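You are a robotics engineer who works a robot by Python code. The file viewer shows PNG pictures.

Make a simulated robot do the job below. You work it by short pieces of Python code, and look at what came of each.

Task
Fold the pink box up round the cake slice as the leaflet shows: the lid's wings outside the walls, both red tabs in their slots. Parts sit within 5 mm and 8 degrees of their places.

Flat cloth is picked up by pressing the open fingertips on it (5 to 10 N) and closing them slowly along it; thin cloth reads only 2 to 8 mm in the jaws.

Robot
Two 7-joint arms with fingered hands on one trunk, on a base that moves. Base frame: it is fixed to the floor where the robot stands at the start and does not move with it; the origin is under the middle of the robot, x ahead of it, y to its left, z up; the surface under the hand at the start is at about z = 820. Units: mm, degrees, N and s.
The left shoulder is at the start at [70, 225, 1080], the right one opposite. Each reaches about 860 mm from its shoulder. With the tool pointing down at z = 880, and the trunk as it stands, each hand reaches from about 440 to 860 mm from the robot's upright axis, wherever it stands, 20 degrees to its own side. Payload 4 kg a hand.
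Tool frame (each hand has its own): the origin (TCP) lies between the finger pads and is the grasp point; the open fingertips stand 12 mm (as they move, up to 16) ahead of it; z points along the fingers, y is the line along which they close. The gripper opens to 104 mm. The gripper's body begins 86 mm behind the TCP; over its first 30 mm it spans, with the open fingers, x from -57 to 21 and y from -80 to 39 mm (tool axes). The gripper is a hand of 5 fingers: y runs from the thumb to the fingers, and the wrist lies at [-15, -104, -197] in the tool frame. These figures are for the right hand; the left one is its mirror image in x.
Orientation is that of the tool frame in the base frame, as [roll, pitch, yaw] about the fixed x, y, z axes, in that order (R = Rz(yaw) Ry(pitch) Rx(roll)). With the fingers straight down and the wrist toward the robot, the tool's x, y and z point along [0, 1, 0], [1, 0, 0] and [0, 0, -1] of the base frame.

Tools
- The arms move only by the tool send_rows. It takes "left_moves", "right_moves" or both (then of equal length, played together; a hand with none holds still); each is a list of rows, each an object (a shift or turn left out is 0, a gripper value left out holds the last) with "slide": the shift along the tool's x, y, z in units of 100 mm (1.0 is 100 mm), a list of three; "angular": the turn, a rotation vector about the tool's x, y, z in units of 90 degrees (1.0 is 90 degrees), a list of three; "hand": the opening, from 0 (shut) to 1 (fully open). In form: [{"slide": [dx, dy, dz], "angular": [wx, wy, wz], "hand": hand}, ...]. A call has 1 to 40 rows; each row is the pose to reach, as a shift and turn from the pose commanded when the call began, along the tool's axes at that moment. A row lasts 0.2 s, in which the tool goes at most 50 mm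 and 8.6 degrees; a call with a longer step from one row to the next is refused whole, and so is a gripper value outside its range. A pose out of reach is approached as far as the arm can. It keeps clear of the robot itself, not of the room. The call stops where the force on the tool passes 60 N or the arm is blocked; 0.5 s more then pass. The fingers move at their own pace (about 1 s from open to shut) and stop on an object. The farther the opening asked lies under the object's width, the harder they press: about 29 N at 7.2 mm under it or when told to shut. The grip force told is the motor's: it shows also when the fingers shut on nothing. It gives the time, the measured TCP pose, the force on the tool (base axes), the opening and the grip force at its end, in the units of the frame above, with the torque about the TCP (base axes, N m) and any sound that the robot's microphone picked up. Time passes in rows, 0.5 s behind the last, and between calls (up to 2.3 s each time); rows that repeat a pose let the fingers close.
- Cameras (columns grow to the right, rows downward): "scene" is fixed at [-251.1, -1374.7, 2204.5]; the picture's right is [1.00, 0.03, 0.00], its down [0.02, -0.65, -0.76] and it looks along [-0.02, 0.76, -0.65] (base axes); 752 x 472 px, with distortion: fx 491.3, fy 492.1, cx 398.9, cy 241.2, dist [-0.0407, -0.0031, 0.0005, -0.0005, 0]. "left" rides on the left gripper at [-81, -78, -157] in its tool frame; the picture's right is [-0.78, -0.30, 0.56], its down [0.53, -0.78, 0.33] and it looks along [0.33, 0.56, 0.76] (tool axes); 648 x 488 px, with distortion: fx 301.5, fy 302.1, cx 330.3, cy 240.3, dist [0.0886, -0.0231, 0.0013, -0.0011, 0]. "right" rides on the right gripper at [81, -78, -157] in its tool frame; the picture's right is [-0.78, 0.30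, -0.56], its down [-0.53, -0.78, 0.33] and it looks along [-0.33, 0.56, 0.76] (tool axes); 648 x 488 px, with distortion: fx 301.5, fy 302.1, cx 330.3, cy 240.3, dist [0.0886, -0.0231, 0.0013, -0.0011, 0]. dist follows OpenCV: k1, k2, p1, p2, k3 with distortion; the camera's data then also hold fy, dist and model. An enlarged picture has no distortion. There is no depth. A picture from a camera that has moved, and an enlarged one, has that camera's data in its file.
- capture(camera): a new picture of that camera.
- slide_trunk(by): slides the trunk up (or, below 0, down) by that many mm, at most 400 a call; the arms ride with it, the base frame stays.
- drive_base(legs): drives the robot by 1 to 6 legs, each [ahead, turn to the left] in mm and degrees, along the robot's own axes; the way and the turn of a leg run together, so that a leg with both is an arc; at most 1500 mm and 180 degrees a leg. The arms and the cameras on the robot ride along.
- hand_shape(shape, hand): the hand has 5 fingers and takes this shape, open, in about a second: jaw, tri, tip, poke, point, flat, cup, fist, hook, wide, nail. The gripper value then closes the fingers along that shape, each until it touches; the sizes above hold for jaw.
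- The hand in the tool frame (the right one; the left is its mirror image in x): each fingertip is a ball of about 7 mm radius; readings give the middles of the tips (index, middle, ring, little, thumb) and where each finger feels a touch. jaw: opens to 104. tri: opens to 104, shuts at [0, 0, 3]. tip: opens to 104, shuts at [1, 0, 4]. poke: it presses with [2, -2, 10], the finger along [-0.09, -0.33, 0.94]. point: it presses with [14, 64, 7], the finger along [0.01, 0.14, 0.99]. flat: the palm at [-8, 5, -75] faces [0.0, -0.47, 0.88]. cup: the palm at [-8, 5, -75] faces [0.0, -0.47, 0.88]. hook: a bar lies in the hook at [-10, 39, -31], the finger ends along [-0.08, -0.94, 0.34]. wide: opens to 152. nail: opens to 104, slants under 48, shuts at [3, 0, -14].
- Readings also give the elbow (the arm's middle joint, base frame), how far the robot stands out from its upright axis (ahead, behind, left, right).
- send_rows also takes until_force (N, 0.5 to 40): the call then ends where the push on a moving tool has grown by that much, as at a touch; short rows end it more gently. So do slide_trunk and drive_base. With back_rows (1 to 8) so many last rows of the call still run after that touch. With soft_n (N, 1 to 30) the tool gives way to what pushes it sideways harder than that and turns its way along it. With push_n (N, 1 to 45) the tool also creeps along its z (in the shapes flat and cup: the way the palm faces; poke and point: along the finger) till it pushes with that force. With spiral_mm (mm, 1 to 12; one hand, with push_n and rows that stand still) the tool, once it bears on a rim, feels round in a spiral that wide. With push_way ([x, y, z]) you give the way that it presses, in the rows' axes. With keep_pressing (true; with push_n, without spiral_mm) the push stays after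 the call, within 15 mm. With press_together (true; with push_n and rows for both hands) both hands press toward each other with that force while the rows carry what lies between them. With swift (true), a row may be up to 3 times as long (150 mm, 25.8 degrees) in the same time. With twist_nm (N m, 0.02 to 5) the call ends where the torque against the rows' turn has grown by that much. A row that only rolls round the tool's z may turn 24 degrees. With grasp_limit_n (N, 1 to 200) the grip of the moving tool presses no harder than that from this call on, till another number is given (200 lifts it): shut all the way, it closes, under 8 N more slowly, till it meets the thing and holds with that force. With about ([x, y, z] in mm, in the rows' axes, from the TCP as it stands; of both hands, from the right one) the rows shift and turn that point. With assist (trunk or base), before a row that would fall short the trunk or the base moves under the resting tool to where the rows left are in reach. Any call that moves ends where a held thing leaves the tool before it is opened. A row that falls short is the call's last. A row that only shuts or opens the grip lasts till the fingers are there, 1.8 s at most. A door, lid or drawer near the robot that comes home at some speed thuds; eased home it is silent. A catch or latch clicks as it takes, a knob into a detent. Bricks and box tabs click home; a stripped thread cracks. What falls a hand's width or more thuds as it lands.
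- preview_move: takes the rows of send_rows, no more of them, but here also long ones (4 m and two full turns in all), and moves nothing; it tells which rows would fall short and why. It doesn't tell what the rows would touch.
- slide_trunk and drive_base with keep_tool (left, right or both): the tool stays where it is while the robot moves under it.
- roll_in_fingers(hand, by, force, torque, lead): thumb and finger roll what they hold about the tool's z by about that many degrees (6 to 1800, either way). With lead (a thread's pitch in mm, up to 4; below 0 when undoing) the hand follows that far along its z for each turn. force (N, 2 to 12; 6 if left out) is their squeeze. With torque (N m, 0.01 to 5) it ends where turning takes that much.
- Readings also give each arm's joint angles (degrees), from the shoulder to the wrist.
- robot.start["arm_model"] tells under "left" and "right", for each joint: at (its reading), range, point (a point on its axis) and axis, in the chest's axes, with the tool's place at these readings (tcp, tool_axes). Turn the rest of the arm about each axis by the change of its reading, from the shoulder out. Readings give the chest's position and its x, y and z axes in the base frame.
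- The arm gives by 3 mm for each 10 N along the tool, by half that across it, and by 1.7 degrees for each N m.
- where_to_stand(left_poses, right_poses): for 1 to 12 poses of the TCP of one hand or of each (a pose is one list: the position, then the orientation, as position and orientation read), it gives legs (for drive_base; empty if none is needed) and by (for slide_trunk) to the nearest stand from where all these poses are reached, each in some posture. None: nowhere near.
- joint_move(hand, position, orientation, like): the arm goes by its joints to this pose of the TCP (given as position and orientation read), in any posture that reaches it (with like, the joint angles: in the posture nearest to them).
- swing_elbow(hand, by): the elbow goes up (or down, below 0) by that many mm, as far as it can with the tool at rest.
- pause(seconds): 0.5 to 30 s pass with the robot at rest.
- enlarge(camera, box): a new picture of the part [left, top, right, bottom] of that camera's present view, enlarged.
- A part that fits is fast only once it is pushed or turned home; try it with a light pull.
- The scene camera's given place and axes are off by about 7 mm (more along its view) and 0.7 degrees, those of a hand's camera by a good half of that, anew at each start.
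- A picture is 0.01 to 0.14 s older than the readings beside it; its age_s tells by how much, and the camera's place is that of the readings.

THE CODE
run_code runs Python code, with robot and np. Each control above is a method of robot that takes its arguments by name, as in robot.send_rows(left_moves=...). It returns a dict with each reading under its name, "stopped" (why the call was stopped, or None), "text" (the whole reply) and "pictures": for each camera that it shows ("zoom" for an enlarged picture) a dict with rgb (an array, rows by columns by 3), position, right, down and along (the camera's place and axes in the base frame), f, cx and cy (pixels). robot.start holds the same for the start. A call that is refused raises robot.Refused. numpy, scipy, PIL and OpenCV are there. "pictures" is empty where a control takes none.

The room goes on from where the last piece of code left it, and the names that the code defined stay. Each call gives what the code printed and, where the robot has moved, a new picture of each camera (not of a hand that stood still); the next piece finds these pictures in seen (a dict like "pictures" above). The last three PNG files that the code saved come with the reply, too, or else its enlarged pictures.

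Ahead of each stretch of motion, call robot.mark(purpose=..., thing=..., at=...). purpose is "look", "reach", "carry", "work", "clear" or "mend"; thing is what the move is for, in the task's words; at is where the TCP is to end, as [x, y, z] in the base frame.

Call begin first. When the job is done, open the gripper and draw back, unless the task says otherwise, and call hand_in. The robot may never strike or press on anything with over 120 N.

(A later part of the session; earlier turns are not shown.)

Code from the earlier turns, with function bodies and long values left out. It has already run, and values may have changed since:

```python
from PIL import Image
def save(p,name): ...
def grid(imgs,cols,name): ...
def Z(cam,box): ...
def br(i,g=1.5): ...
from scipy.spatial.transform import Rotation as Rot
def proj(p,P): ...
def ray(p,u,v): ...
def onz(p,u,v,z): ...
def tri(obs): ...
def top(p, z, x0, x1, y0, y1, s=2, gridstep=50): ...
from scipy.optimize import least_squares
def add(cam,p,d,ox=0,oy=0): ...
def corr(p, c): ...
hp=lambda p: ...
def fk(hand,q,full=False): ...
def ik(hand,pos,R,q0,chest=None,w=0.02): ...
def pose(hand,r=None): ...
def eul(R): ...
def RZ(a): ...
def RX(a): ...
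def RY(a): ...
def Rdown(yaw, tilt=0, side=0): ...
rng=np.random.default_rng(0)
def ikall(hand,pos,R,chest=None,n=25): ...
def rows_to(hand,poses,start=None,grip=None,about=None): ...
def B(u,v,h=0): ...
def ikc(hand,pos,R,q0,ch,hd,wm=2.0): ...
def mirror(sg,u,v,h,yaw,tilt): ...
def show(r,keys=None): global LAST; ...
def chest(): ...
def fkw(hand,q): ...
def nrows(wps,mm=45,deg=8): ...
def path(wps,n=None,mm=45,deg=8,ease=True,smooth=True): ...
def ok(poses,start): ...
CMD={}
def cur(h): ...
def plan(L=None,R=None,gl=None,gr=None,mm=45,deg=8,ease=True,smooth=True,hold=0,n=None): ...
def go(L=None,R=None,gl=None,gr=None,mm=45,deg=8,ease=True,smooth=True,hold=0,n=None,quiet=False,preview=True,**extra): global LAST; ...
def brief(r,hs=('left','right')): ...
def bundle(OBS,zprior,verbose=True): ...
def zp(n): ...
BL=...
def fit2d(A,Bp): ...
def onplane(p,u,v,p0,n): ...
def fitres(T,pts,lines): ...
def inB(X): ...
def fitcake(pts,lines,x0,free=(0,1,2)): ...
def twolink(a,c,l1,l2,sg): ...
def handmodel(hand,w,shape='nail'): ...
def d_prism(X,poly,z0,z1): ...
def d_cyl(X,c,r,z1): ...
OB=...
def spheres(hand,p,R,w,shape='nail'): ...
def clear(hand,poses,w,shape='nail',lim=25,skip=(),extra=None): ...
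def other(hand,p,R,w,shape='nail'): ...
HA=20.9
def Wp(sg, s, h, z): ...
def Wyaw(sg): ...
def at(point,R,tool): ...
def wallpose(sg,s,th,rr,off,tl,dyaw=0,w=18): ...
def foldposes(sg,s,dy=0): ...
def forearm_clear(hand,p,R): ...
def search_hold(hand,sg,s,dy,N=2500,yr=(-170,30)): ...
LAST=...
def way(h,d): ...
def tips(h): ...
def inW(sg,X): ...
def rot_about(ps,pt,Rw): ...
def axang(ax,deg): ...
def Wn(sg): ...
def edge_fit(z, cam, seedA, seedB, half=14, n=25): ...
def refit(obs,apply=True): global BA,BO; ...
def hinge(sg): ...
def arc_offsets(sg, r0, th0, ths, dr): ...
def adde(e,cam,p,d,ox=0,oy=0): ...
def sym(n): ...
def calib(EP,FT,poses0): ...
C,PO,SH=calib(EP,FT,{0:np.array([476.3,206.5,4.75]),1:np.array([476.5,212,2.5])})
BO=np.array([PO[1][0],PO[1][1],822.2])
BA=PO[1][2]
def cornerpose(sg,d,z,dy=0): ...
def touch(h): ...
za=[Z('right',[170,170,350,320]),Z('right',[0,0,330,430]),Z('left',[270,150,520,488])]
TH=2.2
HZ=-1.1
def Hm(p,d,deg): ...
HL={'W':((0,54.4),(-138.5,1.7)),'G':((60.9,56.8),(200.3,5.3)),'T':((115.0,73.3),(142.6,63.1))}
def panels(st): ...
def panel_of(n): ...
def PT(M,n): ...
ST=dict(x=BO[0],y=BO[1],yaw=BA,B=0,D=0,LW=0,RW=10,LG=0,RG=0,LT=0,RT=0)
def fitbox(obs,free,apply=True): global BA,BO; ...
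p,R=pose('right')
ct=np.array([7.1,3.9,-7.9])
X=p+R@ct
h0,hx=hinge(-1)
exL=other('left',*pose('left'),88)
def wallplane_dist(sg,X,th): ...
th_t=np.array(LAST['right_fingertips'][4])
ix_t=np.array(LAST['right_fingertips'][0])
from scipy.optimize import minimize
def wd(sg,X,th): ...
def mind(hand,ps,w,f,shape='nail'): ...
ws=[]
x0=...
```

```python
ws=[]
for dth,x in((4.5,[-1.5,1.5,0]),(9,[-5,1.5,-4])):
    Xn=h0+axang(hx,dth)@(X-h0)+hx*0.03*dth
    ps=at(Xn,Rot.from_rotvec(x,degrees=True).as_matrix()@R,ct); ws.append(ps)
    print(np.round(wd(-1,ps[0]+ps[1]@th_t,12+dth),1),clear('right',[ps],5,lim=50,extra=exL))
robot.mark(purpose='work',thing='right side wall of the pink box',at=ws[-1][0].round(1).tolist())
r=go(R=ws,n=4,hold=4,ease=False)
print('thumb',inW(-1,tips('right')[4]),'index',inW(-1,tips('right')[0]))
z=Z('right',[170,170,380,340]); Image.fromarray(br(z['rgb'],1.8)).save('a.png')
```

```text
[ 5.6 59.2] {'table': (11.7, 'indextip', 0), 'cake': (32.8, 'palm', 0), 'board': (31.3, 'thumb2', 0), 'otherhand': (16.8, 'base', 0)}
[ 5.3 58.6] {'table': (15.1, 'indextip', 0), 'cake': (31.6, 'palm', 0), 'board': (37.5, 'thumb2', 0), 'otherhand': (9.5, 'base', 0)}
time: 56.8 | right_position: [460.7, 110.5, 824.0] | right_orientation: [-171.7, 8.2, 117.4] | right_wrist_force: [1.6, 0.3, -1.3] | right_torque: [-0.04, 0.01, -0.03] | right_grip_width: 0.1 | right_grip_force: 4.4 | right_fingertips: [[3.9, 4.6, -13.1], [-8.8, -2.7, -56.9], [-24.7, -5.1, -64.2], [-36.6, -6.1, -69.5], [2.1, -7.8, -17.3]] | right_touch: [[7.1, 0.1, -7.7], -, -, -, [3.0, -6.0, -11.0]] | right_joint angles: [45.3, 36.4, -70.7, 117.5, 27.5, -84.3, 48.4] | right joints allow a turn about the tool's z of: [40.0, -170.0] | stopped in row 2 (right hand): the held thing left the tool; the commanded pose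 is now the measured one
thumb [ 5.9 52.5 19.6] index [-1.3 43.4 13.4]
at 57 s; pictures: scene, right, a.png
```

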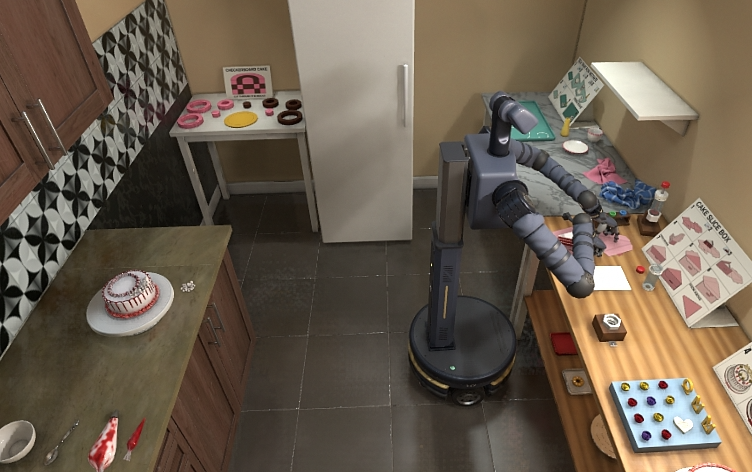

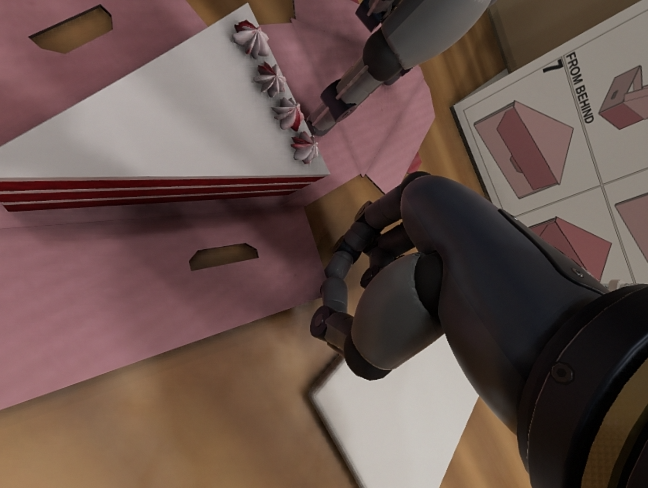

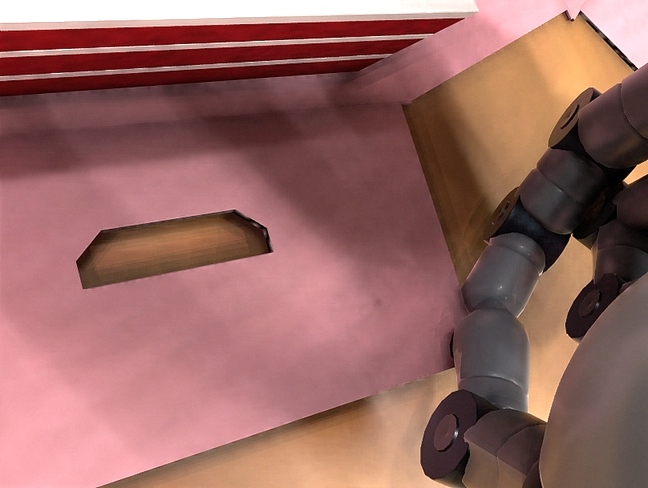

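```python
fitbox([(z,'right',[('RS6',(83,289)),('RS1',(273,252)),('RS3',(235,209)),('RS4',(102,229)),('RWbh',(402,104)),('RWbo-RWfo',(100,487)),('RWbo-RWfo',(450,371)),('RWbo-RWbh',(460,288)),('LidR',(572,19))],0,0)],['x','y','yaw','RW'])
p,R=pose('right'); CMD.pop('right',None); h0,hx=hinge(-1)
ct=np.array([7.1,0.1,-7.7]); X=p+R@ct; th0=ST['RW']
th_t=np.array(LAST['right_fingertips'][4]); ix_t=np.array(LAST['right_fingertips'][0])
print(inW(-1,X),np.round(wd(-1,X,th0),1),np.round(wd(-1,p+R@th_t,th0),1),np.round(wd(-1,p+R@[3,-6,-11],th0),1))
ws=[]
for dth,x in((5,[-1.5,1.5,0]),(10,[-5,1.5,-4])):
    Xn=h0+axang(hx,dth)@(X-h0)+hx*0.03*dth
    ps=at(Xn,Rot.from_rotvec(x,degrees=True).as_matrix()@R,ct); ws.append(ps)
    print(np.round(wd(-1,ps[0]+ps[1]@th_t,th0+dth),1),clear('right',[ps],0,lim=50,extra=exL))
r=go(R=ws,n=4,hold=4,ease=False)
print('thumb',inW(-1,tips('right')[4]),'index',inW(-1,tips('right')[0]))
z=Z('right',[170,170,380,340]); Image.fromarray(br(z['rgb'],1.8)).save('a.png')
```

```text
{'x': '474.9±0.5', 'y': '215.5±0.3', 'yaw': '0.8±0.3', 'RW': '11.3±1.6'} res [-0.2, -0.0, 0.1, -0.1, 0.1, 0.3, -0.6, 0.5, 0.1, 0.1, 0.9, -0.2, -0.2, -0.4, -0.2]
[ 1.9 46.   8.3] [-0.9 46.8] [ 8.8 55.9] [ 2.5 54. ]
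[ 8.3 56.3] {'table': (13.2, 'indextip', 0), 'cake': (33.9, 'palm', 0), 'board': (33.5, 'thumb2', 0), 'otherhand': (15.5, 'base', 0)}
[ 8.1 56.4] {'table': (17.2, 'indextip', 0), 'cake': (33.2, 'palm', 0), 'board': (39.8, 'thumb2', 0), 'otherhand': (8.0, 'base', 0)}
time: 58.5 | right_position: [460.0, 111.0, 831.2] | right_orientation: [-168.3, 12.3, 114.1] | right_wrist_force: [2.0, 1.0, -2.3] | right_mean force: [1.92, 0.15, -1.99] | right_torque: [-0.05, 0.0, -0.05] | right_grip_width: 0.1 | right_grip_force: 4.7 | right_fingertips: [[3.8, 4.1, -13.4], [-8.8, -2.7, -56.9], [-24.7, -5.1, -64.2], [-36.6, -6.1, -69.5], [2.3, -7.2, -16.9]] | right_touch: [[6.1, 0.0, -9.4], -, -, -, -] | right_joint angles: [47.7, 32.1, -71.3, 115.6, 28.0, -93.5, 50.3] | right joints allow a turn about the tool's z of: [50.0, -170.0]
thumb [ 4.4 50.3 26.1] index [-2.9 43.  20.2]
at 59 s; pictures: scene, right, a.png
```

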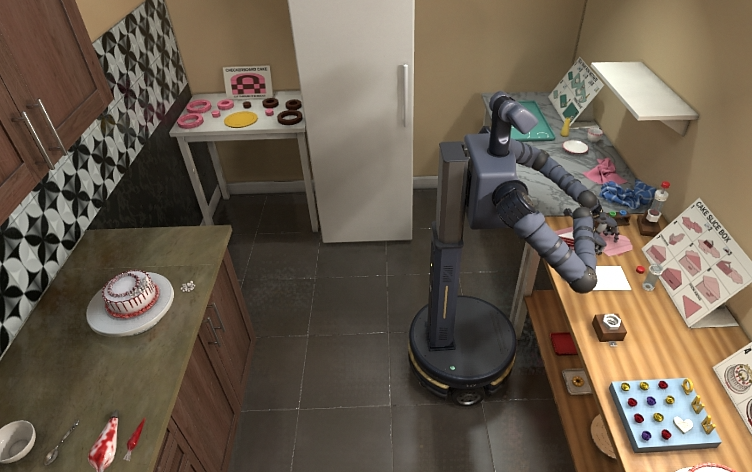

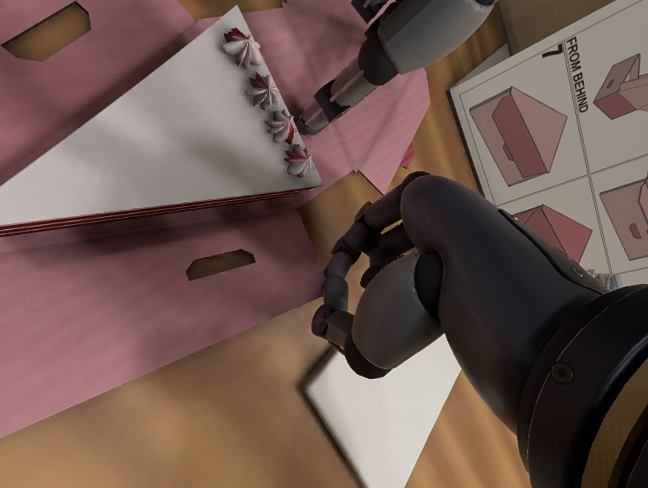

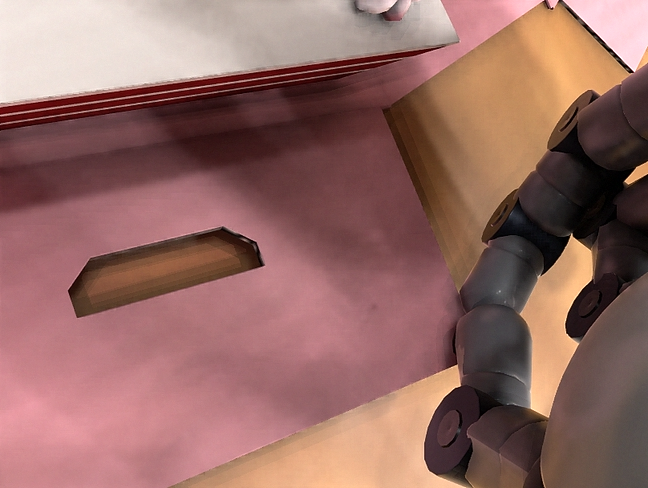

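```python
za=[Z('right',[0,0,200,150]),Z('right',[240,0,440,210]),Z('scene',[535,215,600,262]),Z('left',[270,150,520,488])]
grid([br(z_['rgb'],1.5) for z_ in za],2,'a.png')
```

```text
at 59 s; pictures: a.png
```

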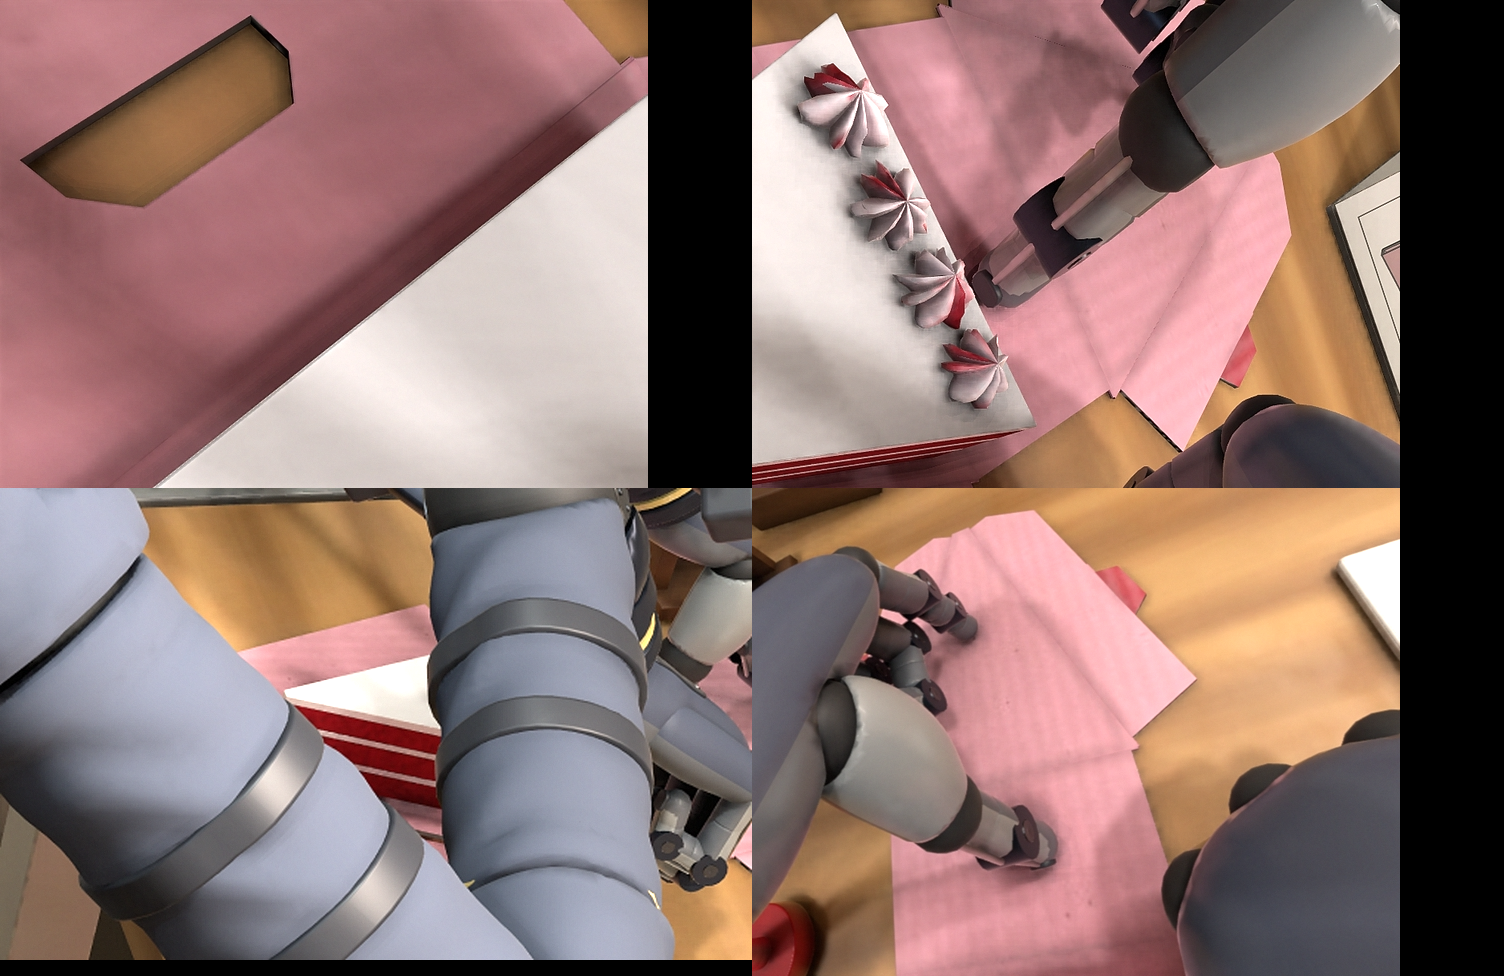

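```python
obs=[(z,'right',[('RS6',(77,318)),('RS1',(264,265)),('RS3',(222,226)),('RS4',(91,258)),('RWbh',(383,110)),('RWbo-RWfo',(170,487)),('RWbo-RWfo',(455,367)),('RWbo-RWbh',(457,292))],0,0),
 (za[0],'right',dict(LS6=(20,160),LS1=(252,15),LS3=(294,102),LS4=(145,208),LWbh=(620,65)),0,0),
 (za[1],'right',dict(LidR=(1114,396),RGbo=(1185,449),RGfo=(1291,235),RT2=(1238,387),LidL=(941,8)),752,0),
 (za[2],'scene',dict(LWbo=(424,604)),0,488),
 (za[3],'left',dict(RGfo=(1033,510),RGbo=(1196,678),LidR=(1139,748),RT2=(1145,595)),752,488)]
fitbox(obs,['x','y','yaw','RW','roll','pitch','dz','B','D'],apply=False)
fitbox(obs,['x','y','yaw','RW'])
```

```text
{'x': '476.3±0.2', 'y': '215.4±0.2', 'yaw': '0.4±0.1', 'RW': '18.9±1.4', 'roll': '-0.2±0.3', 'pitch': '0.7±0.6', 'dz': '-1.0±0.6', 'B': '-0.1±1.1', 'D': '0.9±0.9'} res [0.1, -0.0, 0.3, 0.1, 0.5, 0.4, -0.2, 0.3, -0.1, 0.0, 0.3, 0.1, 0.3, 0.2, -0.1, -0.1, -0.7, -0.1, 0.1, -0.5, 0.3, 0.8, -0.7, 1.2, 0.8, 0.4, 0.6, 0.7, -0.4, -0.8, 0.4, 0.9, 0.0, 1.2, -1.5, 0.6, -1.5, -0.6, -0.4, 0.1, 0.1, -0.2, -0.0]
{'x': '475.9±0.2', 'y': '215.2±0.1', 'yaw': '0.4±0.1', 'RW': '20.3±1.3'} res [-0.2, 0.2, 0.3, 0.3, 0.4, 0.6, -0.4, 0.5, 0.1, 0.2, -0.2, 0.2, -0.0, -0.1, -0.4, -0.2, -1.1, -0.0, 0.3, -1.1, 1.3, 0.8, 0.3, 1.2, 2.0, 0.2, 1.6, 0.7, 0.7, -2.0, 0.4, 0.1, -0.1, 0.6, -1.2, 0.4, -1.4, -0.7, -0.2, -0.4, 0.3, 0.2, -0.5]
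at 59 s; pictures: none, as the robot has not moved
```

```python
p,R=pose('right'); CMD.pop('right',None); h0,hx=hinge(-1); exL=other('left',*pose('left'),88)
ct=np.array([6.6,0.0,-8.6]); X=p+R@ct; th0=20.0
th_t=np.array([2.2,-7.5,-17.0]); ix_t=np.array([3.8,4.3,-13.2])
t0=wd(-1,p+R@th_t,th0)[0]; i0=wd(-1,p+R@ix_t,th0)[0]; s0=inW(-1,p+R@ix_t)[0]; print(t0,i0,s0,inW(-1,X))
ws=[]; x0=np.zeros(3)
for dth in(5,10,15,20):
    Xn=h0+axang(hx,dth)@(X-h0)+hx*0.03*dth+0.02*dth*Wn(-1)
    mk=lambda x:at(Xn,Rot.from_rotvec(x,degrees=True).as_matrix()@R,ct)
    def cost(x):
        ps=mk(x); t=wd(-1,ps[0]+ps[1]@th_t,th0+dth)[0]; i=wd(-1,ps[0]+ps[1]@ix_t,th0+dth)[0]; s=inW(-1,ps[0]+ps[1]@ix_t)[0]
        return 0.004*x@x+max(0,t0-0.3-t)**2*5+max(0,10-mind('right',ps,0,exL['otherhand']))**2+max(0,10-mind('right',ps,0,OB['cake']))**2+max(0,6-mind('right',ps,0,OB['table']))**2
    x0=minimize(cost,x0,method='Nelder-Mead',options=dict(xatol=.1,fatol=.01,initial_simplex=x0+np.r_[np.zeros((1,3)),-5*np.eye(3)])).x; ps=mk(x0); ws.append(ps)
    print(dth,x0.round(),np.round(wd(-1,ps[0]+ps[1]@th_t,th0+dth),1),np.round(wd(-1,ps[0]+ps[1]@ix_t,th0+dth),1),inW(-1,ps[0]+ps[1]@ix_t)[0],clear('right',[ps],0,lim=50,extra=exL), (ps[1]@[0,0,-1]).round(2))
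kw,Pp=plan(None,ws); print(robot.preview_move(**kw)['text'].split('\n')[0])
```

```text
7.405956579398847 4.125697400743331 -2.6 [ 2.5 45.  15.8]
5 [-5. -3. -0.] [ 7.1 56.4] [ 4.5 47.2] -2.1 {'table': (20.2, 'indextip', 0), 'cake': (28.3, 'palm', 0), 'board': (43.2, 'thumb2', 0), 'otherhand': (10.0, 'base', 0)} [0.06 0.35 0.93]
10 [-11.  -4.  -1.] [ 7.  56.1] [ 4.9 47.1] -1.7 {'table': (24.2, 'index3', 0), 'cake': (23.0, 'palm', 0), 'board': (48.3, 'thumbtip', 0), 'otherhand': (10.0, 'base', 0)} [0.04 0.45 0.89]
15 [-16.  -4.   2.] [ 6.9 56.1] [ 5.2 46.9] -1.3 {'table': (26.9, 'index3', 0), 'cake': (18.7, 'palm', 0), 'otherhand': (9.9, 'base', 0)} [0.02 0.53 0.85]
20 [-21.  -4.  17.] [ 6.6 56.6] [ 5.9 45.9] -0.1 {'table': (28.3, 'index3', 0), 'cake': (11.6, 'palm', 0), 'otherhand': (9.9, 'wrist', 0)} [-0.1   0.6   0.79]
every row is in reach
at 59 s; pictures: scene
```

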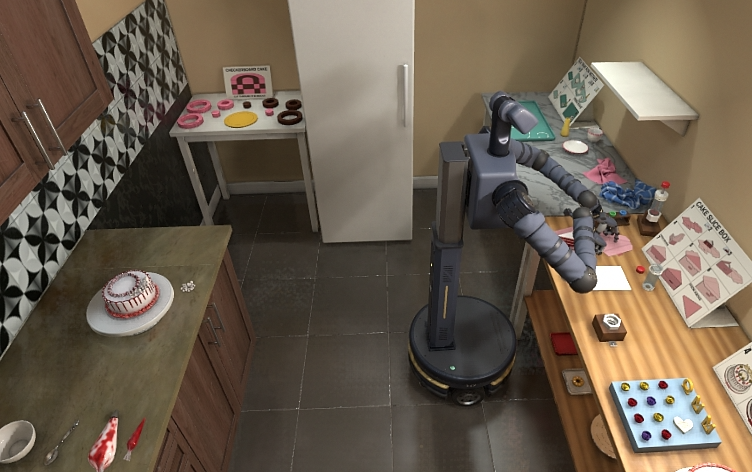

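```python
robot.mark(purpose='work',thing='right side wall of the pink box',at=ws[2][0].round(1).tolist())
r=go(R=ws[:3],n=5,hold=5,ease=False)
print('thumb',inW(-1,tips('right')[4]),'index',inW(-1,tips('right')[0]))
z=Z('right',[150,170,380,360]); Image.fromarray(br(z['rgb'],1.8)).save('a.png')
```

```text
time: 60.6 | right_position: [463.5, 114.8, 846.3] | right_orientation: [-164.8, 28.5, 117.3] | right_wrist_force: [1.8, -1.0, -1.7] | right_mean force: [1.02, -0.9, -1.86] | right_torque: [0.01, 0.05, 0.0] | right_grip_width: 0.1 | right_grip_force: 5.4 | right_fingertips: [[4.9, 4.2, -13.2], [-8.8, -2.7, -56.9], [-24.7, -5.1, -64.2], [-36.6, -6.1, -69.5], [2.3, -7.2, -16.9]] | right_touch: [[5.6, -1.1, -9.0], -, -, -, [5.1, -6.1, -10.7]] | right_joint angles: [53.1, 22.8, -78.7, 111.2, 22.3, -108.3, 47.2] | right joints allow a turn about the tool's z of: [50.0, -140.0]
thumb [ 5.6 41.9 39. ] index [-1.8 35.1 32. ]
at 61 s; pictures: scene, right, a.png
```

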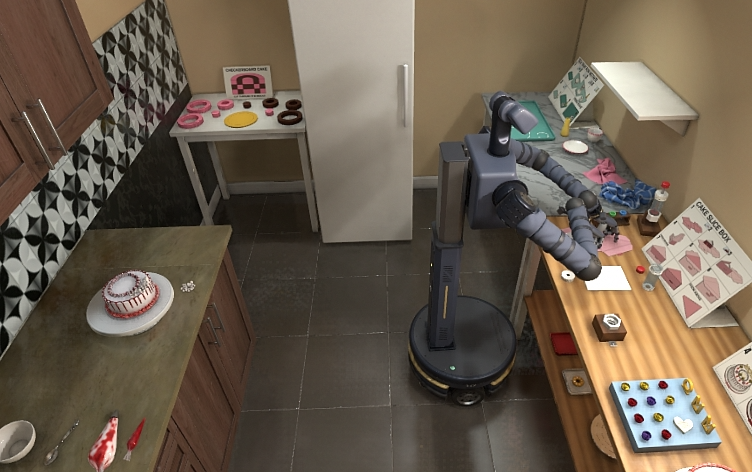

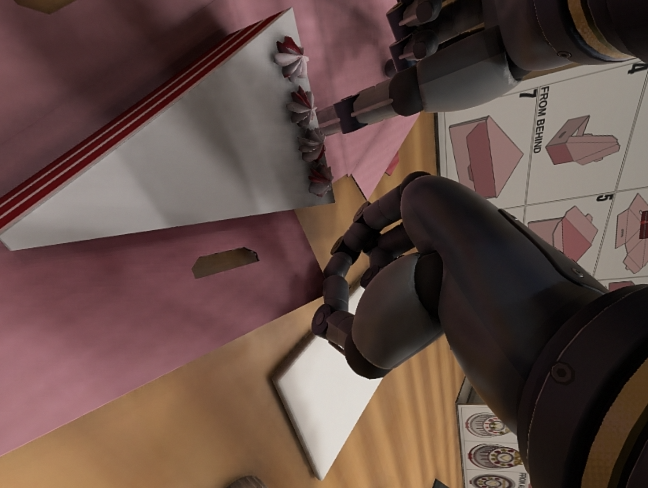

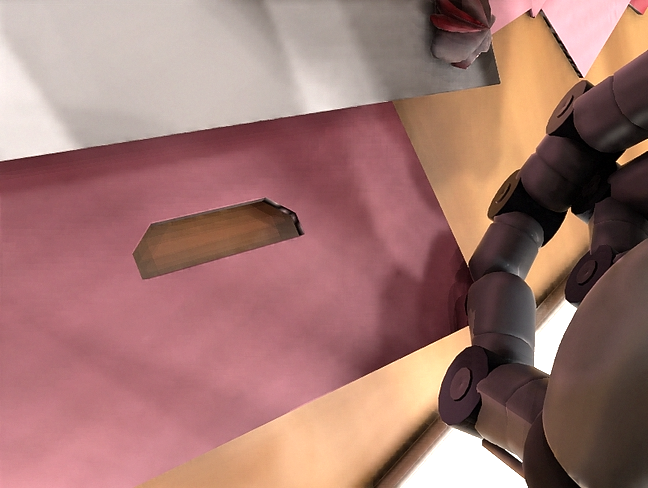

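```python
POLY={'F':['FbL','apexL','apexR','FbR'],'B':['FbL','BkL','BkR','FbR'],'D':['LidL','TipL','TipR','LidR']}
for S in 'LR':
    POLY[S+'W']=[S+k for k in('Wbh','Wbo','Wfo','Wfh')]; POLY[S+'G']=[S+k for k in('Gbh','Gbo','Gfo','Gch','Gfh')]; POLY[S+'T']=[S+k for k in('T1','T2','T3','T4')]
def panel_d(M,k):
    Mi=np.linalg.inv(M[k]); poly=[BL[n] for n in POLY[k]]
    return lambda X:d_prism(X@Mi[:3,:3].T+Mi[:3,3],poly,-TH,0)
def cake_d(X): return np.minimum(d_prism(X,[B(-117,-3)[:2],B(-8.5,-42)[:2],B(-8.5,40)[:2],B(-117,1)[:2]],820,865),d_prism(X,[B(-25,-33)[:2],B(-9,-33)[:2],B(-9,32)[:2],B(-25,32)[:2]],820,875))
def wall_ball(sg,s,th,rr,rad=7.7):
    c,sn=np.cos(np.radians(th)),np.sin(np.radians(th)); off=rad+1.1
    return Wp(sg,s,rr*c+off*sn,rr*sn-off*c-1.1)
def eval_push(hand,sg,poses,ths,w,ex,shape='nail',pusher='thumb',det=False):
    best={}
    for ps,th in zip(poses,ths):
        n,Xs,r=spheres(hand,*ps,w,shape); n=np.array(n); M=panels({**ST,('L' if sg>0 else 'R')+'W':th})
        own=(n==pusher+'tip'); own[np.where(own)[0][0]-0]=True
        idx=np.where(n==pusher)[0]; own[idx[-1]]=True
        for k,f in {**{k:OB[k] for k in('table','stick','cake','board','rack')},**ex,'wall':panel_d(M,('L' if sg>0 else 'R')+'W')}.items():
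            d=f(Xs)-r
            if k in('wall','cake','table'): d[own]=99
            if k=='table': d+=4
            if k in('otherhand','stick'): d-=8
            j=d.argmin()
            if d[j]<best.get(k,(1e9,))[0]: best[k]=(round(float(d[j]),1),str(n[j]),th)
    return best if det else min(v[0] for v in best.values())
THS=[18,30,50,75,100]
def mkposes(hand,sg,x,w,ths=THS):
    s,rr,y0,y1,t0,t1,d0,d1=x; out=[]
    for th in ths:
        a=np.clip((th-18)/82,0,1); a2=np.sqrt(a)
        R=Rdown(Wyaw(sg)+sg*(y0+(y1-y0)*a),t0+(t1-t0)*a2,-sg*(d0+(d1-d0)*a2))
        out.append(at(wall_ball(sg,s,th,np.interp(th,[18,35],[55,rr])),R,(0,-(w/2+7.5),-15 if w<48 else 3)))
    return out
res=[]
for k in range(1500):
    x=[rng.uniform(10,30),rng.uniform(45,50),rng.uniform(-10,65),rng.uniform(-10,75),rng.uniform(-12,0),rng.uniform(-35,0),rng.uniform(-10,10),rng.uniform(-25,15)]; w=rng.choice([20,32,44])
    res.append((eval_push('right',-1,mkposes('right',-1,x,w),THS,w,exL),np.round(x).tolist(),w))
res.sort(key=lambda a:-a[0])
for sc,x,w in res[:8]: print(sc,x,w,eval_push('right',-1,mkposes('right',-1,x,w),THS,w,exL,det=True))
```

```text
8.5 [14.0, 46.0, 33.0, 61.0, -5.0, -31.0, 1.0, -2.0] 44 {'table': (9.8, 'thumb2', 18), 'stick': (121.4, 'palm', 100), 'cake': (10.8, 'thumb2', 100), 'board': (21.1, 'thumb2', 18), 'rack': (138.8, 'index3', 100), 'otherhand': (9.1, 'palm', 100), 'wall': (8.6, 'thumb2', 100)}
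7.7 [14.0, 46.0, 23.0, 62.0, -10.0, -32.0, 8.0, 3.0] 44 {'table': (7.6, 'thumb2', 18), 'stick': (124.3, 'index3', 18), 'cake': (11.0, 'thumb2', 100), 'board': (16.8, 'thumb2', 18), 'rack': (140.7, 'index3', 100), 'otherhand': (10.4, 'palm', 100), 'wall': (8.7, 'thumb2', 100)}
7.4 [17.0, 45.0, 28.0, 63.0, -3.0, -14.0, -9.0, 12.0] 44 {'table': (8.7, 'indextip', 18), 'stick': (118.8, 'index2', 18), 'cake': (12.5, 'thumb2', 100), 'board': (21.9, 'thumb2', 18), 'rack': (134.2, 'index3', 100), 'otherhand': (10.0, 'palm', 100), 'wall': (7.5, 'indextip', 18)}
6.5 [16.0, 48.0, 22.0, 73.0, -6.0, -19.0, -8.0, 8.0] 44 {'table': (9.3, 'thumb2', 18), 'stick': (115.6, 'index2', 18), 'cake': (8.1, 'thumb2', 100), 'board': (19.2, 'thumb2', 18), 'rack': (136.7, 'index2', 18), 'otherhand': (10.5, 'palm', 100), 'wall': (6.3, 'thumb2', 100)}
6.5 [20.0, 49.0, 46.0, 70.0, -7.0, -26.0, 4.0, 6.0] 44 {'table': (8.9, 'thumb2', 18), 'stick': (129.1, 'palm', 100), 'cake': (8.2, 'thumb2', 100), 'board': (26.9, 'curl', 18), 'rack': (145.5, 'index3', 100), 'otherhand': (9.4, 'palm', 100), 'wall': (6.7, 'thumb2', 100)}
5.1 [13.0, 48.0, 19.0, 62.0, -4.0, -17.0, 2.0, -1.0] 44 {'table': (9.9, 'indextip', 18), 'stick': (115.7, 'index2', 18), 'cake': (11.5, 'thumb2', 100), 'board': (16.9, 'thumb2', 18), 'rack': (134.1, 'index3', 100), 'otherhand': (4.7, 'palm', 100), 'wall': (5.6, 'indextip', 18)}
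5.0 [16.0, 49.0, 52.0, 58.0, -2.0, -30.0, -3.0, -5.0] 32 {'table': (7.3, 'indextip', 18), 'stick': (118.1, 'palm', 100), 'cake': (11.1, 'thumb2', 100), 'board': (27.5, 'curl', 18), 'rack': (137.5, 'index3', 100), 'otherhand': (6.5, 'index3', 100), 'wall': (5.0, 'thumb2', 18)}
4.9 [12.0, 49.0, 53.0, 56.0, -9.0, -10.0, -2.0, 12.0] 32 {'table': (8.1, 'thumb2', 18), 'stick': (124.3, 'indextip', 100), 'cake': (16.0, 'thumb2', 100), 'board': (27.6, 'thumb2', 18), 'rack': (129.8, 'index3', 100), 'otherhand': (4.8, 'palm', 100), 'wall': (5.0, 'thumb2', 30)}
at 61 s; pictures: none, as the robot has not moved
```

```python
p,R=cur('right')
Rp=Rdown(Wyaw(-1)-35,-5); tn=(1.5,-29.5,-15)
pre=at(Wp(-1,16,73,17),Rp,tn)
mid=((p+pre[0])/2+[0,0,5],Rot.from_matrix([R,Rp]).mean().as_matrix())
M=panels({**ST,'RW':22}); print(clear('right',path([(p,R),mid,pre],6),44,lim=30,extra={**exL,'wall':panel_d(M,'RW')}))
robot.mark(purpose='reach',thing='right side wall of the pink box',at=pre[0].round(1).tolist())
r=go(R=[(p,R)],n=1,gr=44,preview=False,quiet=True,grasp_limit_n=200)
r=go(R=[mid,pre],mm=25)
print('thumb',inW(-1,tips('right')[4]),'index',inW(-1,tips('right')[0]))
za=[Z('right',[150,150,380,360]),Z('right',[0,0,330,430])]; grid([br(z['rgb'],1.6) for z in za],2,'a.png')
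```

```text
{'table': (12.2, 'thumbtip', 5), 'cake': (23.3, 'palm', 0), 'otherhand': (10.3, 'base', 0), 'wall': (11.3, 'curl', 5), 'board': (12.0, 'thumb2', 5)}
time: 64.0 | right_position: [462.9, 114.4, 827.0] | right_orientation: [175.2, -0.2, 124.6] | right_wrist_force: [0.5, 0.2, -0.2] | right_torque: [0.0, 0.02, 0.01] | right_grip_width: 43.8 | right_grip_force: 0.1 | right_fingertips: [[1.2, 30.2, -14.0], [-9.2, -3.2, -47.1], [-25.4, -7.0, -56.0], [-37.4, -7.7, -62.0], [0.6, -30.9, -14.6]] | right_joint angles: [40.3, 46.9, -69.8, 121.8, 24.0, -59.8, 47.1] | right joints allow a turn about the tool's z of: [70.0, -180.0]
thumb [15.2 73.8 16.8] index [-19.3  23.5  21.3]
at 64 s; pictures: scene, right, a.png
```

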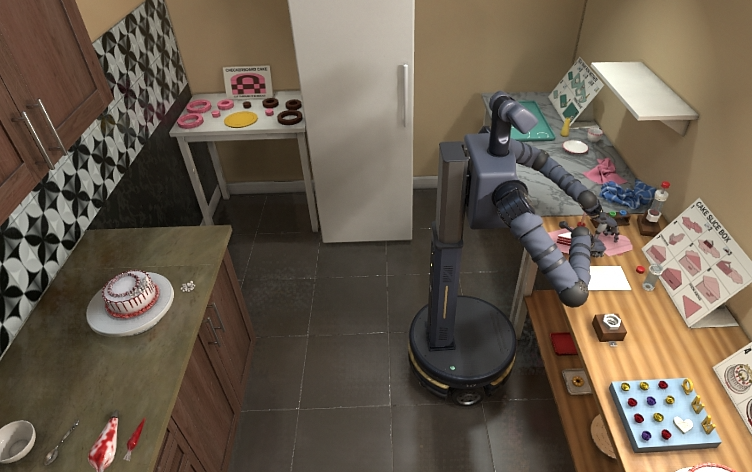

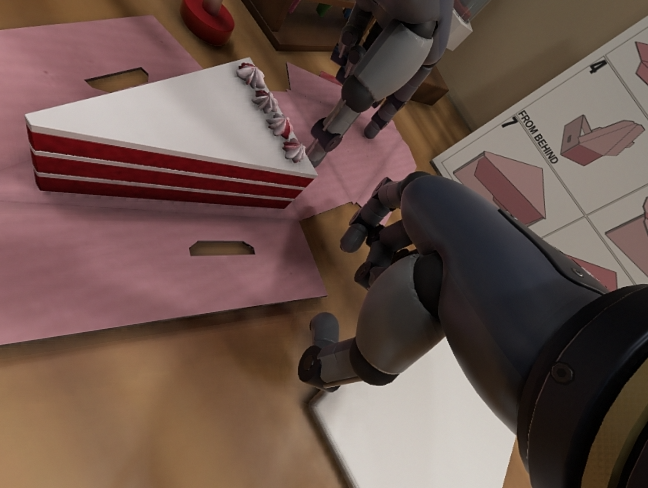

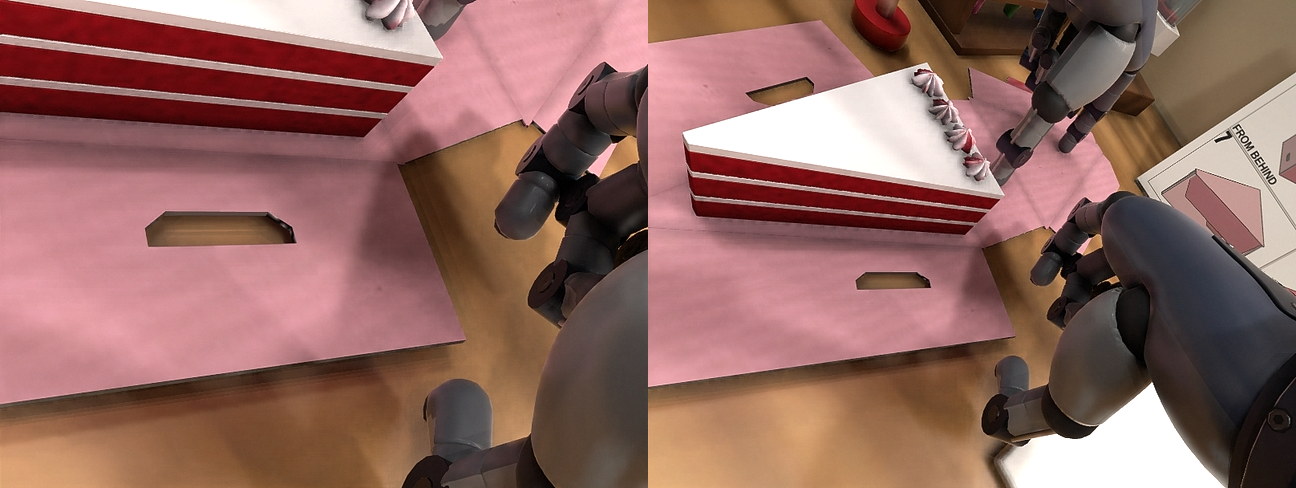

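```python
fitbox([(za[0],'right',[('RS6',(148,246)),('RS1',(297,242)),('RS3',(269,212)),('RS4',(163,211)),('RWbh',(398,164)),('RWbo',(465,339)),('RWbo-RWfo',(2,403)),('LidR',(527,122))],0,0),
 (za[1],'right',dict(LWbo=(821,20),LS6=(747,93),LS1=(808,77),LGbo=(969,68),RGfo=(1120,182)),648,0)],['x','y','yaw','RW'])
```

```text
{'x': '477.4±0.2', 'y': '218.3±0.2', 'yaw': '0.5±0.1', 'RW': '10.2±0.9'} res [0.4, -0.1, -0.1, -0.0, -0.0, -0.1, 0.8, -0.1, -0.0, -0.5, -0.6, -0.1, 0.2, 0.4, -0.0, 0.2, -0.2, 0.5, -0.1, 0.1, 0.0, -1.5, -0.8, 3.0, -0.1]
at 64 s; pictures: none, as the robot has not moved
```

```python
def push_centre(sg,s,th,inter=1.8):
    a=np.radians(th); eh=56.8*np.cos(a)+1.1*np.sin(a); ez=-1.1+56.8*np.sin(a)-1.1*np.cos(a)
    e=np.array([eh+7.6-inter,ez-1.3])
    rr=50; off=7.7+1.1-inter; f=np.array([rr*np.cos(a)+off*np.sin(a),rr*np.sin(a)-off*np.cos(a)-1.1])
    k=np.clip((th-55)/30,0,1); c=e*(1-k)+f*k
    return Wp(sg,s,c[0],c[1])
def push_pose(sg,s,th,x,tn,inter=1.8):
    y0,y1,t0,t1,d0,d1=x; a=np.clip((th-10)/90,0,1); a2=a**0.7
    R=Rdown(Wyaw(sg)+sg*(y0+(y1-y0)*a),t0+(t1-t0)*a2,-sg*(d0+(d1-d0)*a2)); return at(push_centre(sg,s,th,inter),R,tn)
tn=(0.8,-30.5,-14.8); xx=[35,61,-5,-31,0,-2]
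ths=[10,16,24,34,45,56,67,78,88,97]
ws=[push_pose(-1,17,th,xx,tn) for th in ths]
exL=other('left',*pose('left'),88); print(eval_push('right',-1,ws,ths,44,exL,det=True))
p,R=pose('left'); CMD.pop('left',None)
robot.mark(purpose='work',thing='right side wall of the pink box',at=ws[-1][0].round(1).tolist())
r=go(L=[(p,R)],n=1,hold=2,preview=False,push_n=15,push_way=way('left',[0,0,-1]),keep_pressing=True)
a0=at(Wp(-1,17,69,7),ws[0][1],tn)
r=go(R=[a0]+ws[:5],mm=7,deg=4,hold=1)
print('thumb',inW(-1,tips('right')[4]))
za=[Z('right',[150,150,380,360]),Z('right',[0,0,330,430])]; grid([br(z['rgb'],1.6) for z in za],2,'a.png')
```

```text
{'table': (8.9, 'thumb2', 10), 'stick': (118.0, 'palm', 97), 'cake': (11.8, 'thumb2', 97), 'board': (19.1, 'thumb2', 10), 'rack': (136.0, 'index3', 97), 'otherhand': (4.7, 'palm', 97), 'wall': (7.9, 'thumb2', 97)}
time: 64.8 | left_position: [563.5, 213.6, 831.8] | left_orientation: [179.9, 11.4, 100.3] | left_wrist_force: [-1.4, -1.1, 14.7] | left_mean force: [-2.01, 0.4, 12.32] | left_still pressing with: 15 | left_torque: [0.07, 0.0, -0.05] | left_grip_width: 88.1 | left_grip_force: 1.0 | left_fingertips: [[-0.1, 47.9, 3.9], [9.1, -4.0, -47.8], [24.5, -7.5, -56.7], [36.1, -8.4, -63.0], [0.2, -52.0, 2.6]] | left_touch: [[3.6, 52.6, 9.7], -, -, -, [5.6, -58.2, 9.0]] | left_joint angles: [58.4, 20.8, -80.9, 93.9, 25.6, -71.8, 85.7] | left joints allow a turn about the tool's z of: [60.0, -120.0]
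time: 67.5 | right_position: [476.5, 139.3, 856.5] | right_orientation: [161.6, 0.7, 114.2] | right_wrist_force: [-0.5, -0.7, -0.9] | right_torque: [-0.04, -0.03, -0.01] | right_grip_width: 44.3 | right_grip_force: 0.1 | right_fingertips: [[1.2, 30.2, -14.0], [-9.2, -3.2, -47.1], [-25.4, -7.0, -56.0], [-37.4, -7.7, -62.0], [0.6, -30.9, -14.6]] | right_touch: [-, -, -, -, [4.7, -25.0, -17.8]] | right_joint angles: [33.3, 41.6, -67.2, 125.6, -0.3, -66.0, 61.2] | right joints allow a turn about the tool's z of: [90.0, -190.0]
thumb [17.5 46.6 38.4]
at 68 s; pictures: scene, right, a.png
```

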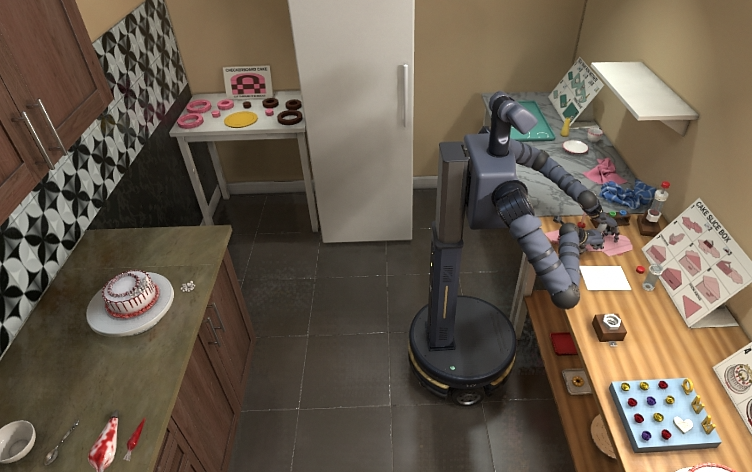

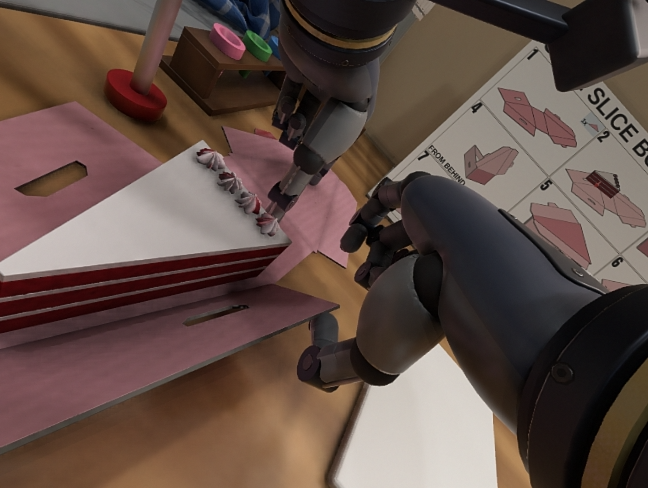

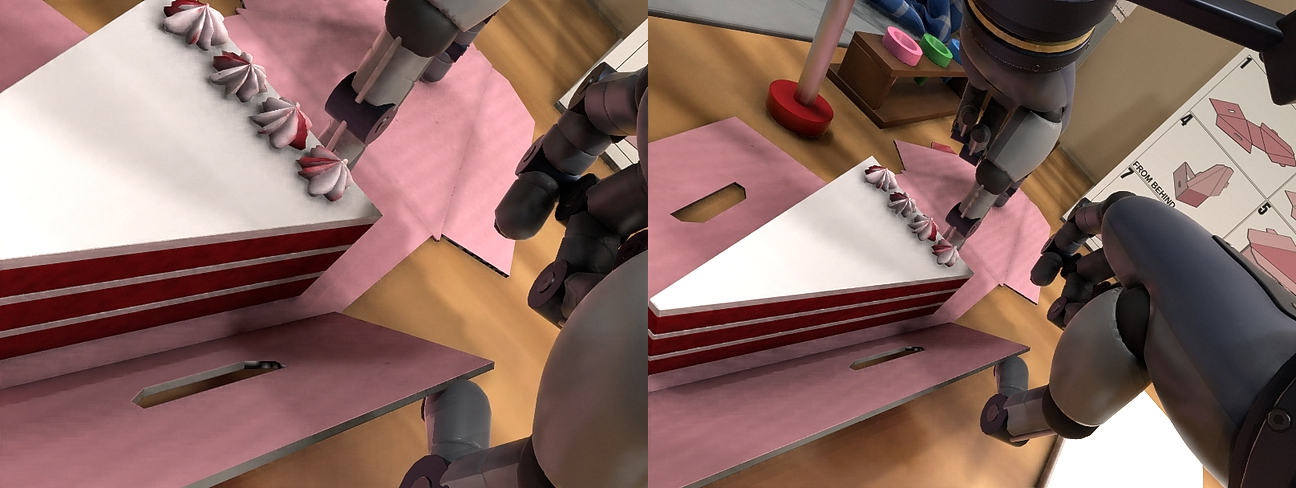

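```python
ST['RW']=47
fitbox([(za[0],'right',[('RS6',(143,407)),('RWbh',(334,312)),('RWbo',(494,362)),('RWbo-RWfo',(170,487)),('LidR',(437,238)),('RGbo',(511,274))],0,0),
 (za[1],'right',dict(LWbo=(735,117),LS6=(669,214),LS1=(738,180),LGbo=(894,140)),648,0)],['x','y','yaw','RW'])
print(np.round(wd(-1,tips('right')[4],ST['RW']),1))
ths=[56,67,78,88,97]
xx=[35,61,-5,-34,0,-5]
ws=[push_pose(-1,17,th,xx,tn,1.2) for th in ths]
exL=other('left',*pose('left'),88); print(eval_push('right',-1,ws,ths,44,exL,det=True))
r=go(R=ws,mm=9,deg=4,hold=5)
print('thumb',inW(-1,tips('right')[4]))
za=[Z('right',[150,150,380,360]),Z('right',[0,0,330,488])]; grid([br(z['rgb'],1.6) for z in za],2,'a.png')
```

```text
{'x': '477.3±0.3', 'y': '218.3±0.3', 'yaw': '0.2±0.2', 'RW': '49.0±0.5'} res [-1.0, 0.3, 0.3, -0.3, -1.0, -0.2, 0.9, -0.0, -0.5, -0.1, 0.4, -0.5, 0.8, 0.8, -1.6, 1.3, 0.7, -1.4, 0.0]
[-9.9 59.5]
{'table': (39.1, 'thumb2', 56), 'stick': (116.5, 'palm', 97), 'cake': (11.8, 'thumb2', 97), 'board': (56.2, 'thumb2', 56), 'rack': (138.4, 'index3', 97), 'otherhand': (3.6, 'palm', 97), 'wall': (7.9, 'thumb2', 97)}
time: 71.1 | right_position: [495.4, 172.9, 877.2] | right_orientation: [146.9, 4.0, 96.7] | right_wrist_force: [-0.8, -0.6, -0.5] | right_mean force: [-0.21, -1.26, 0.3] | right_torque: [0.01, 0.0, 0.02] | right_grip_width: 44.2 | right_grip_force: 0.0 | right_fingertips: [[1.2, 30.2, -14.0], [-9.2, -3.2, -47.1], [-25.4, -7.0, -56.0], [-37.4, -7.7, -62.0], [0.6, -30.9, -14.6]] | right_touch: [-, -, -, -, [7.4, -24.5, -7.6]] | right_joint angles: [28.0, 25.4, -69.6, 119.7, -31.5, -82.7, 68.9] | right joints allow a turn about the tool's z of: [70.0, -100.0]
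thumb [16.7  0.3 50.3]
at 71 s; pictures: scene, right, a.png
```

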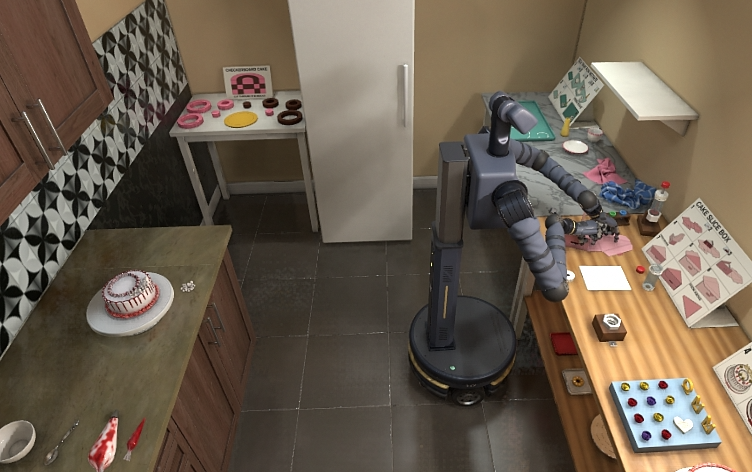

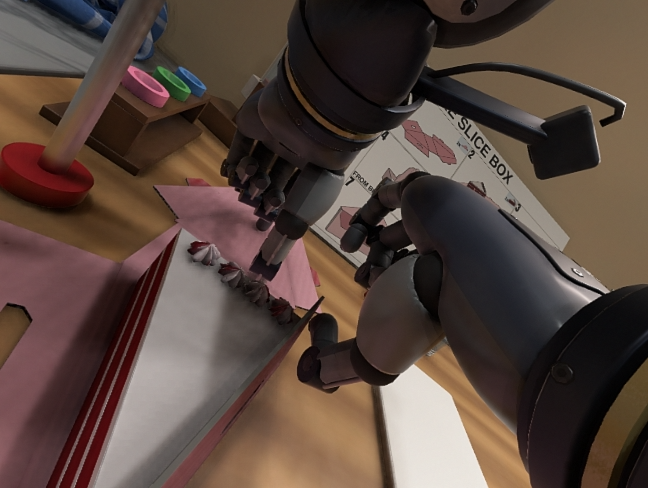

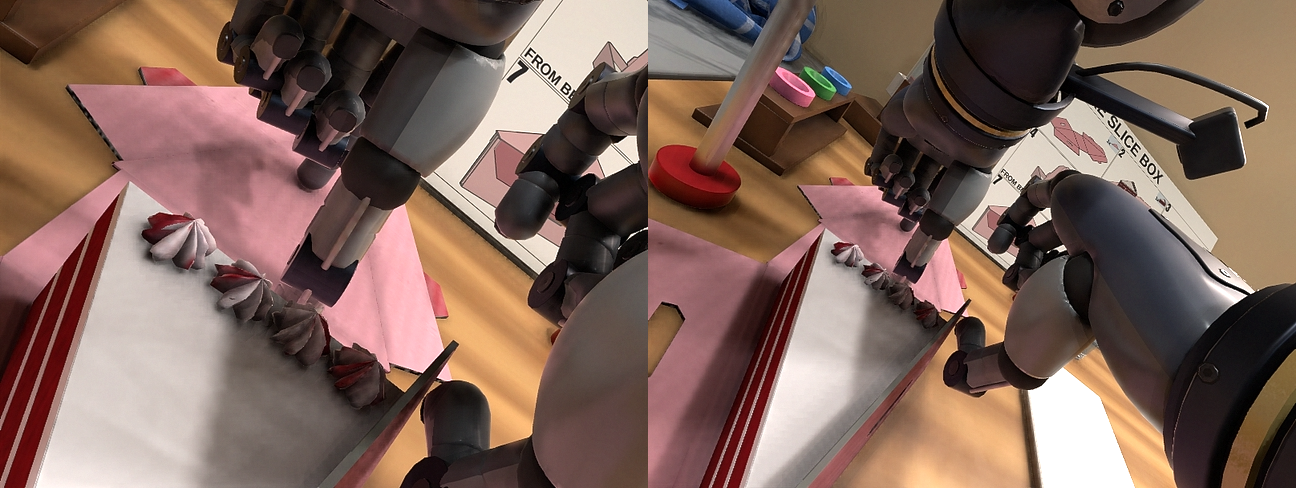

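```python
ST['RW']=100
fitbox([(za[0],'right',[('RWbo',(452,339)),('RWbo_',(458,345)),('RWbo-RWfo',(318,487)),('LGbo',(66,85)),('LidL',(113,163)),('LT2',(140,67)),('RGbo',(441,381))][:6],0,0),
 (za[1],'right',dict(LWbh=(767,263),LS1=(664,302)),648,0)],['x','y','yaw','RW'])
ws=[push_pose(-1,17,th,xx,tn,-3) for th in (88,78,68)]
robot.mark(purpose='clear',thing='right side wall of the pink box',at=ws[-1][0].round(1).tolist())
r=go(R=ws,mm=12,deg=5,hold=1)
print('thumb',inW(-1,tips('right')[4]))
za=[Z('right',[150,150,380,360]),Z('right',[0,0,330,488])]; grid([br(z['rgb'],1.6) for z in za],2,'a.png')
```

```text
{'x': '477.5±0.4', 'y': '216.4±0.3', 'yaw': '0.6±0.2', 'RW': '104.1±0.5'} res [-0.5, 1.0, -0.2, 0.8, 0.7, -0.7, 0.6, -0.7, -0.4, -0.9, -0.2, 0.5, 0.2, 0.2, -0.3]
time: 72.3 | right_position: [482.6, 147.1, 868.1] | right_orientation: [153.9, 3.4, 106.4] | right_wrist_force: [-1.1, 1.3, -0.1] | right_torque: [-0.02, -0.03, -0.01] | right_grip_width: 44.2 | right_grip_force: 0.2 | right_fingertips: [[1.2, 30.2, -14.0], [-9.2, -3.2, -47.1], [-25.4, -7.0, -56.0], [-37.4, -7.7, -62.0], [0.6, -30.9, -14.6]] | right_joint angles: [29.7, 35.8, -68.0, 125.4, -16.7, -74.0, 65.6] | right joints allow a turn about the tool's z of: [80.0, -180.0]
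thumb [18.4 32.  45.4]
at 72 s; pictures: scene, right, a.png
```

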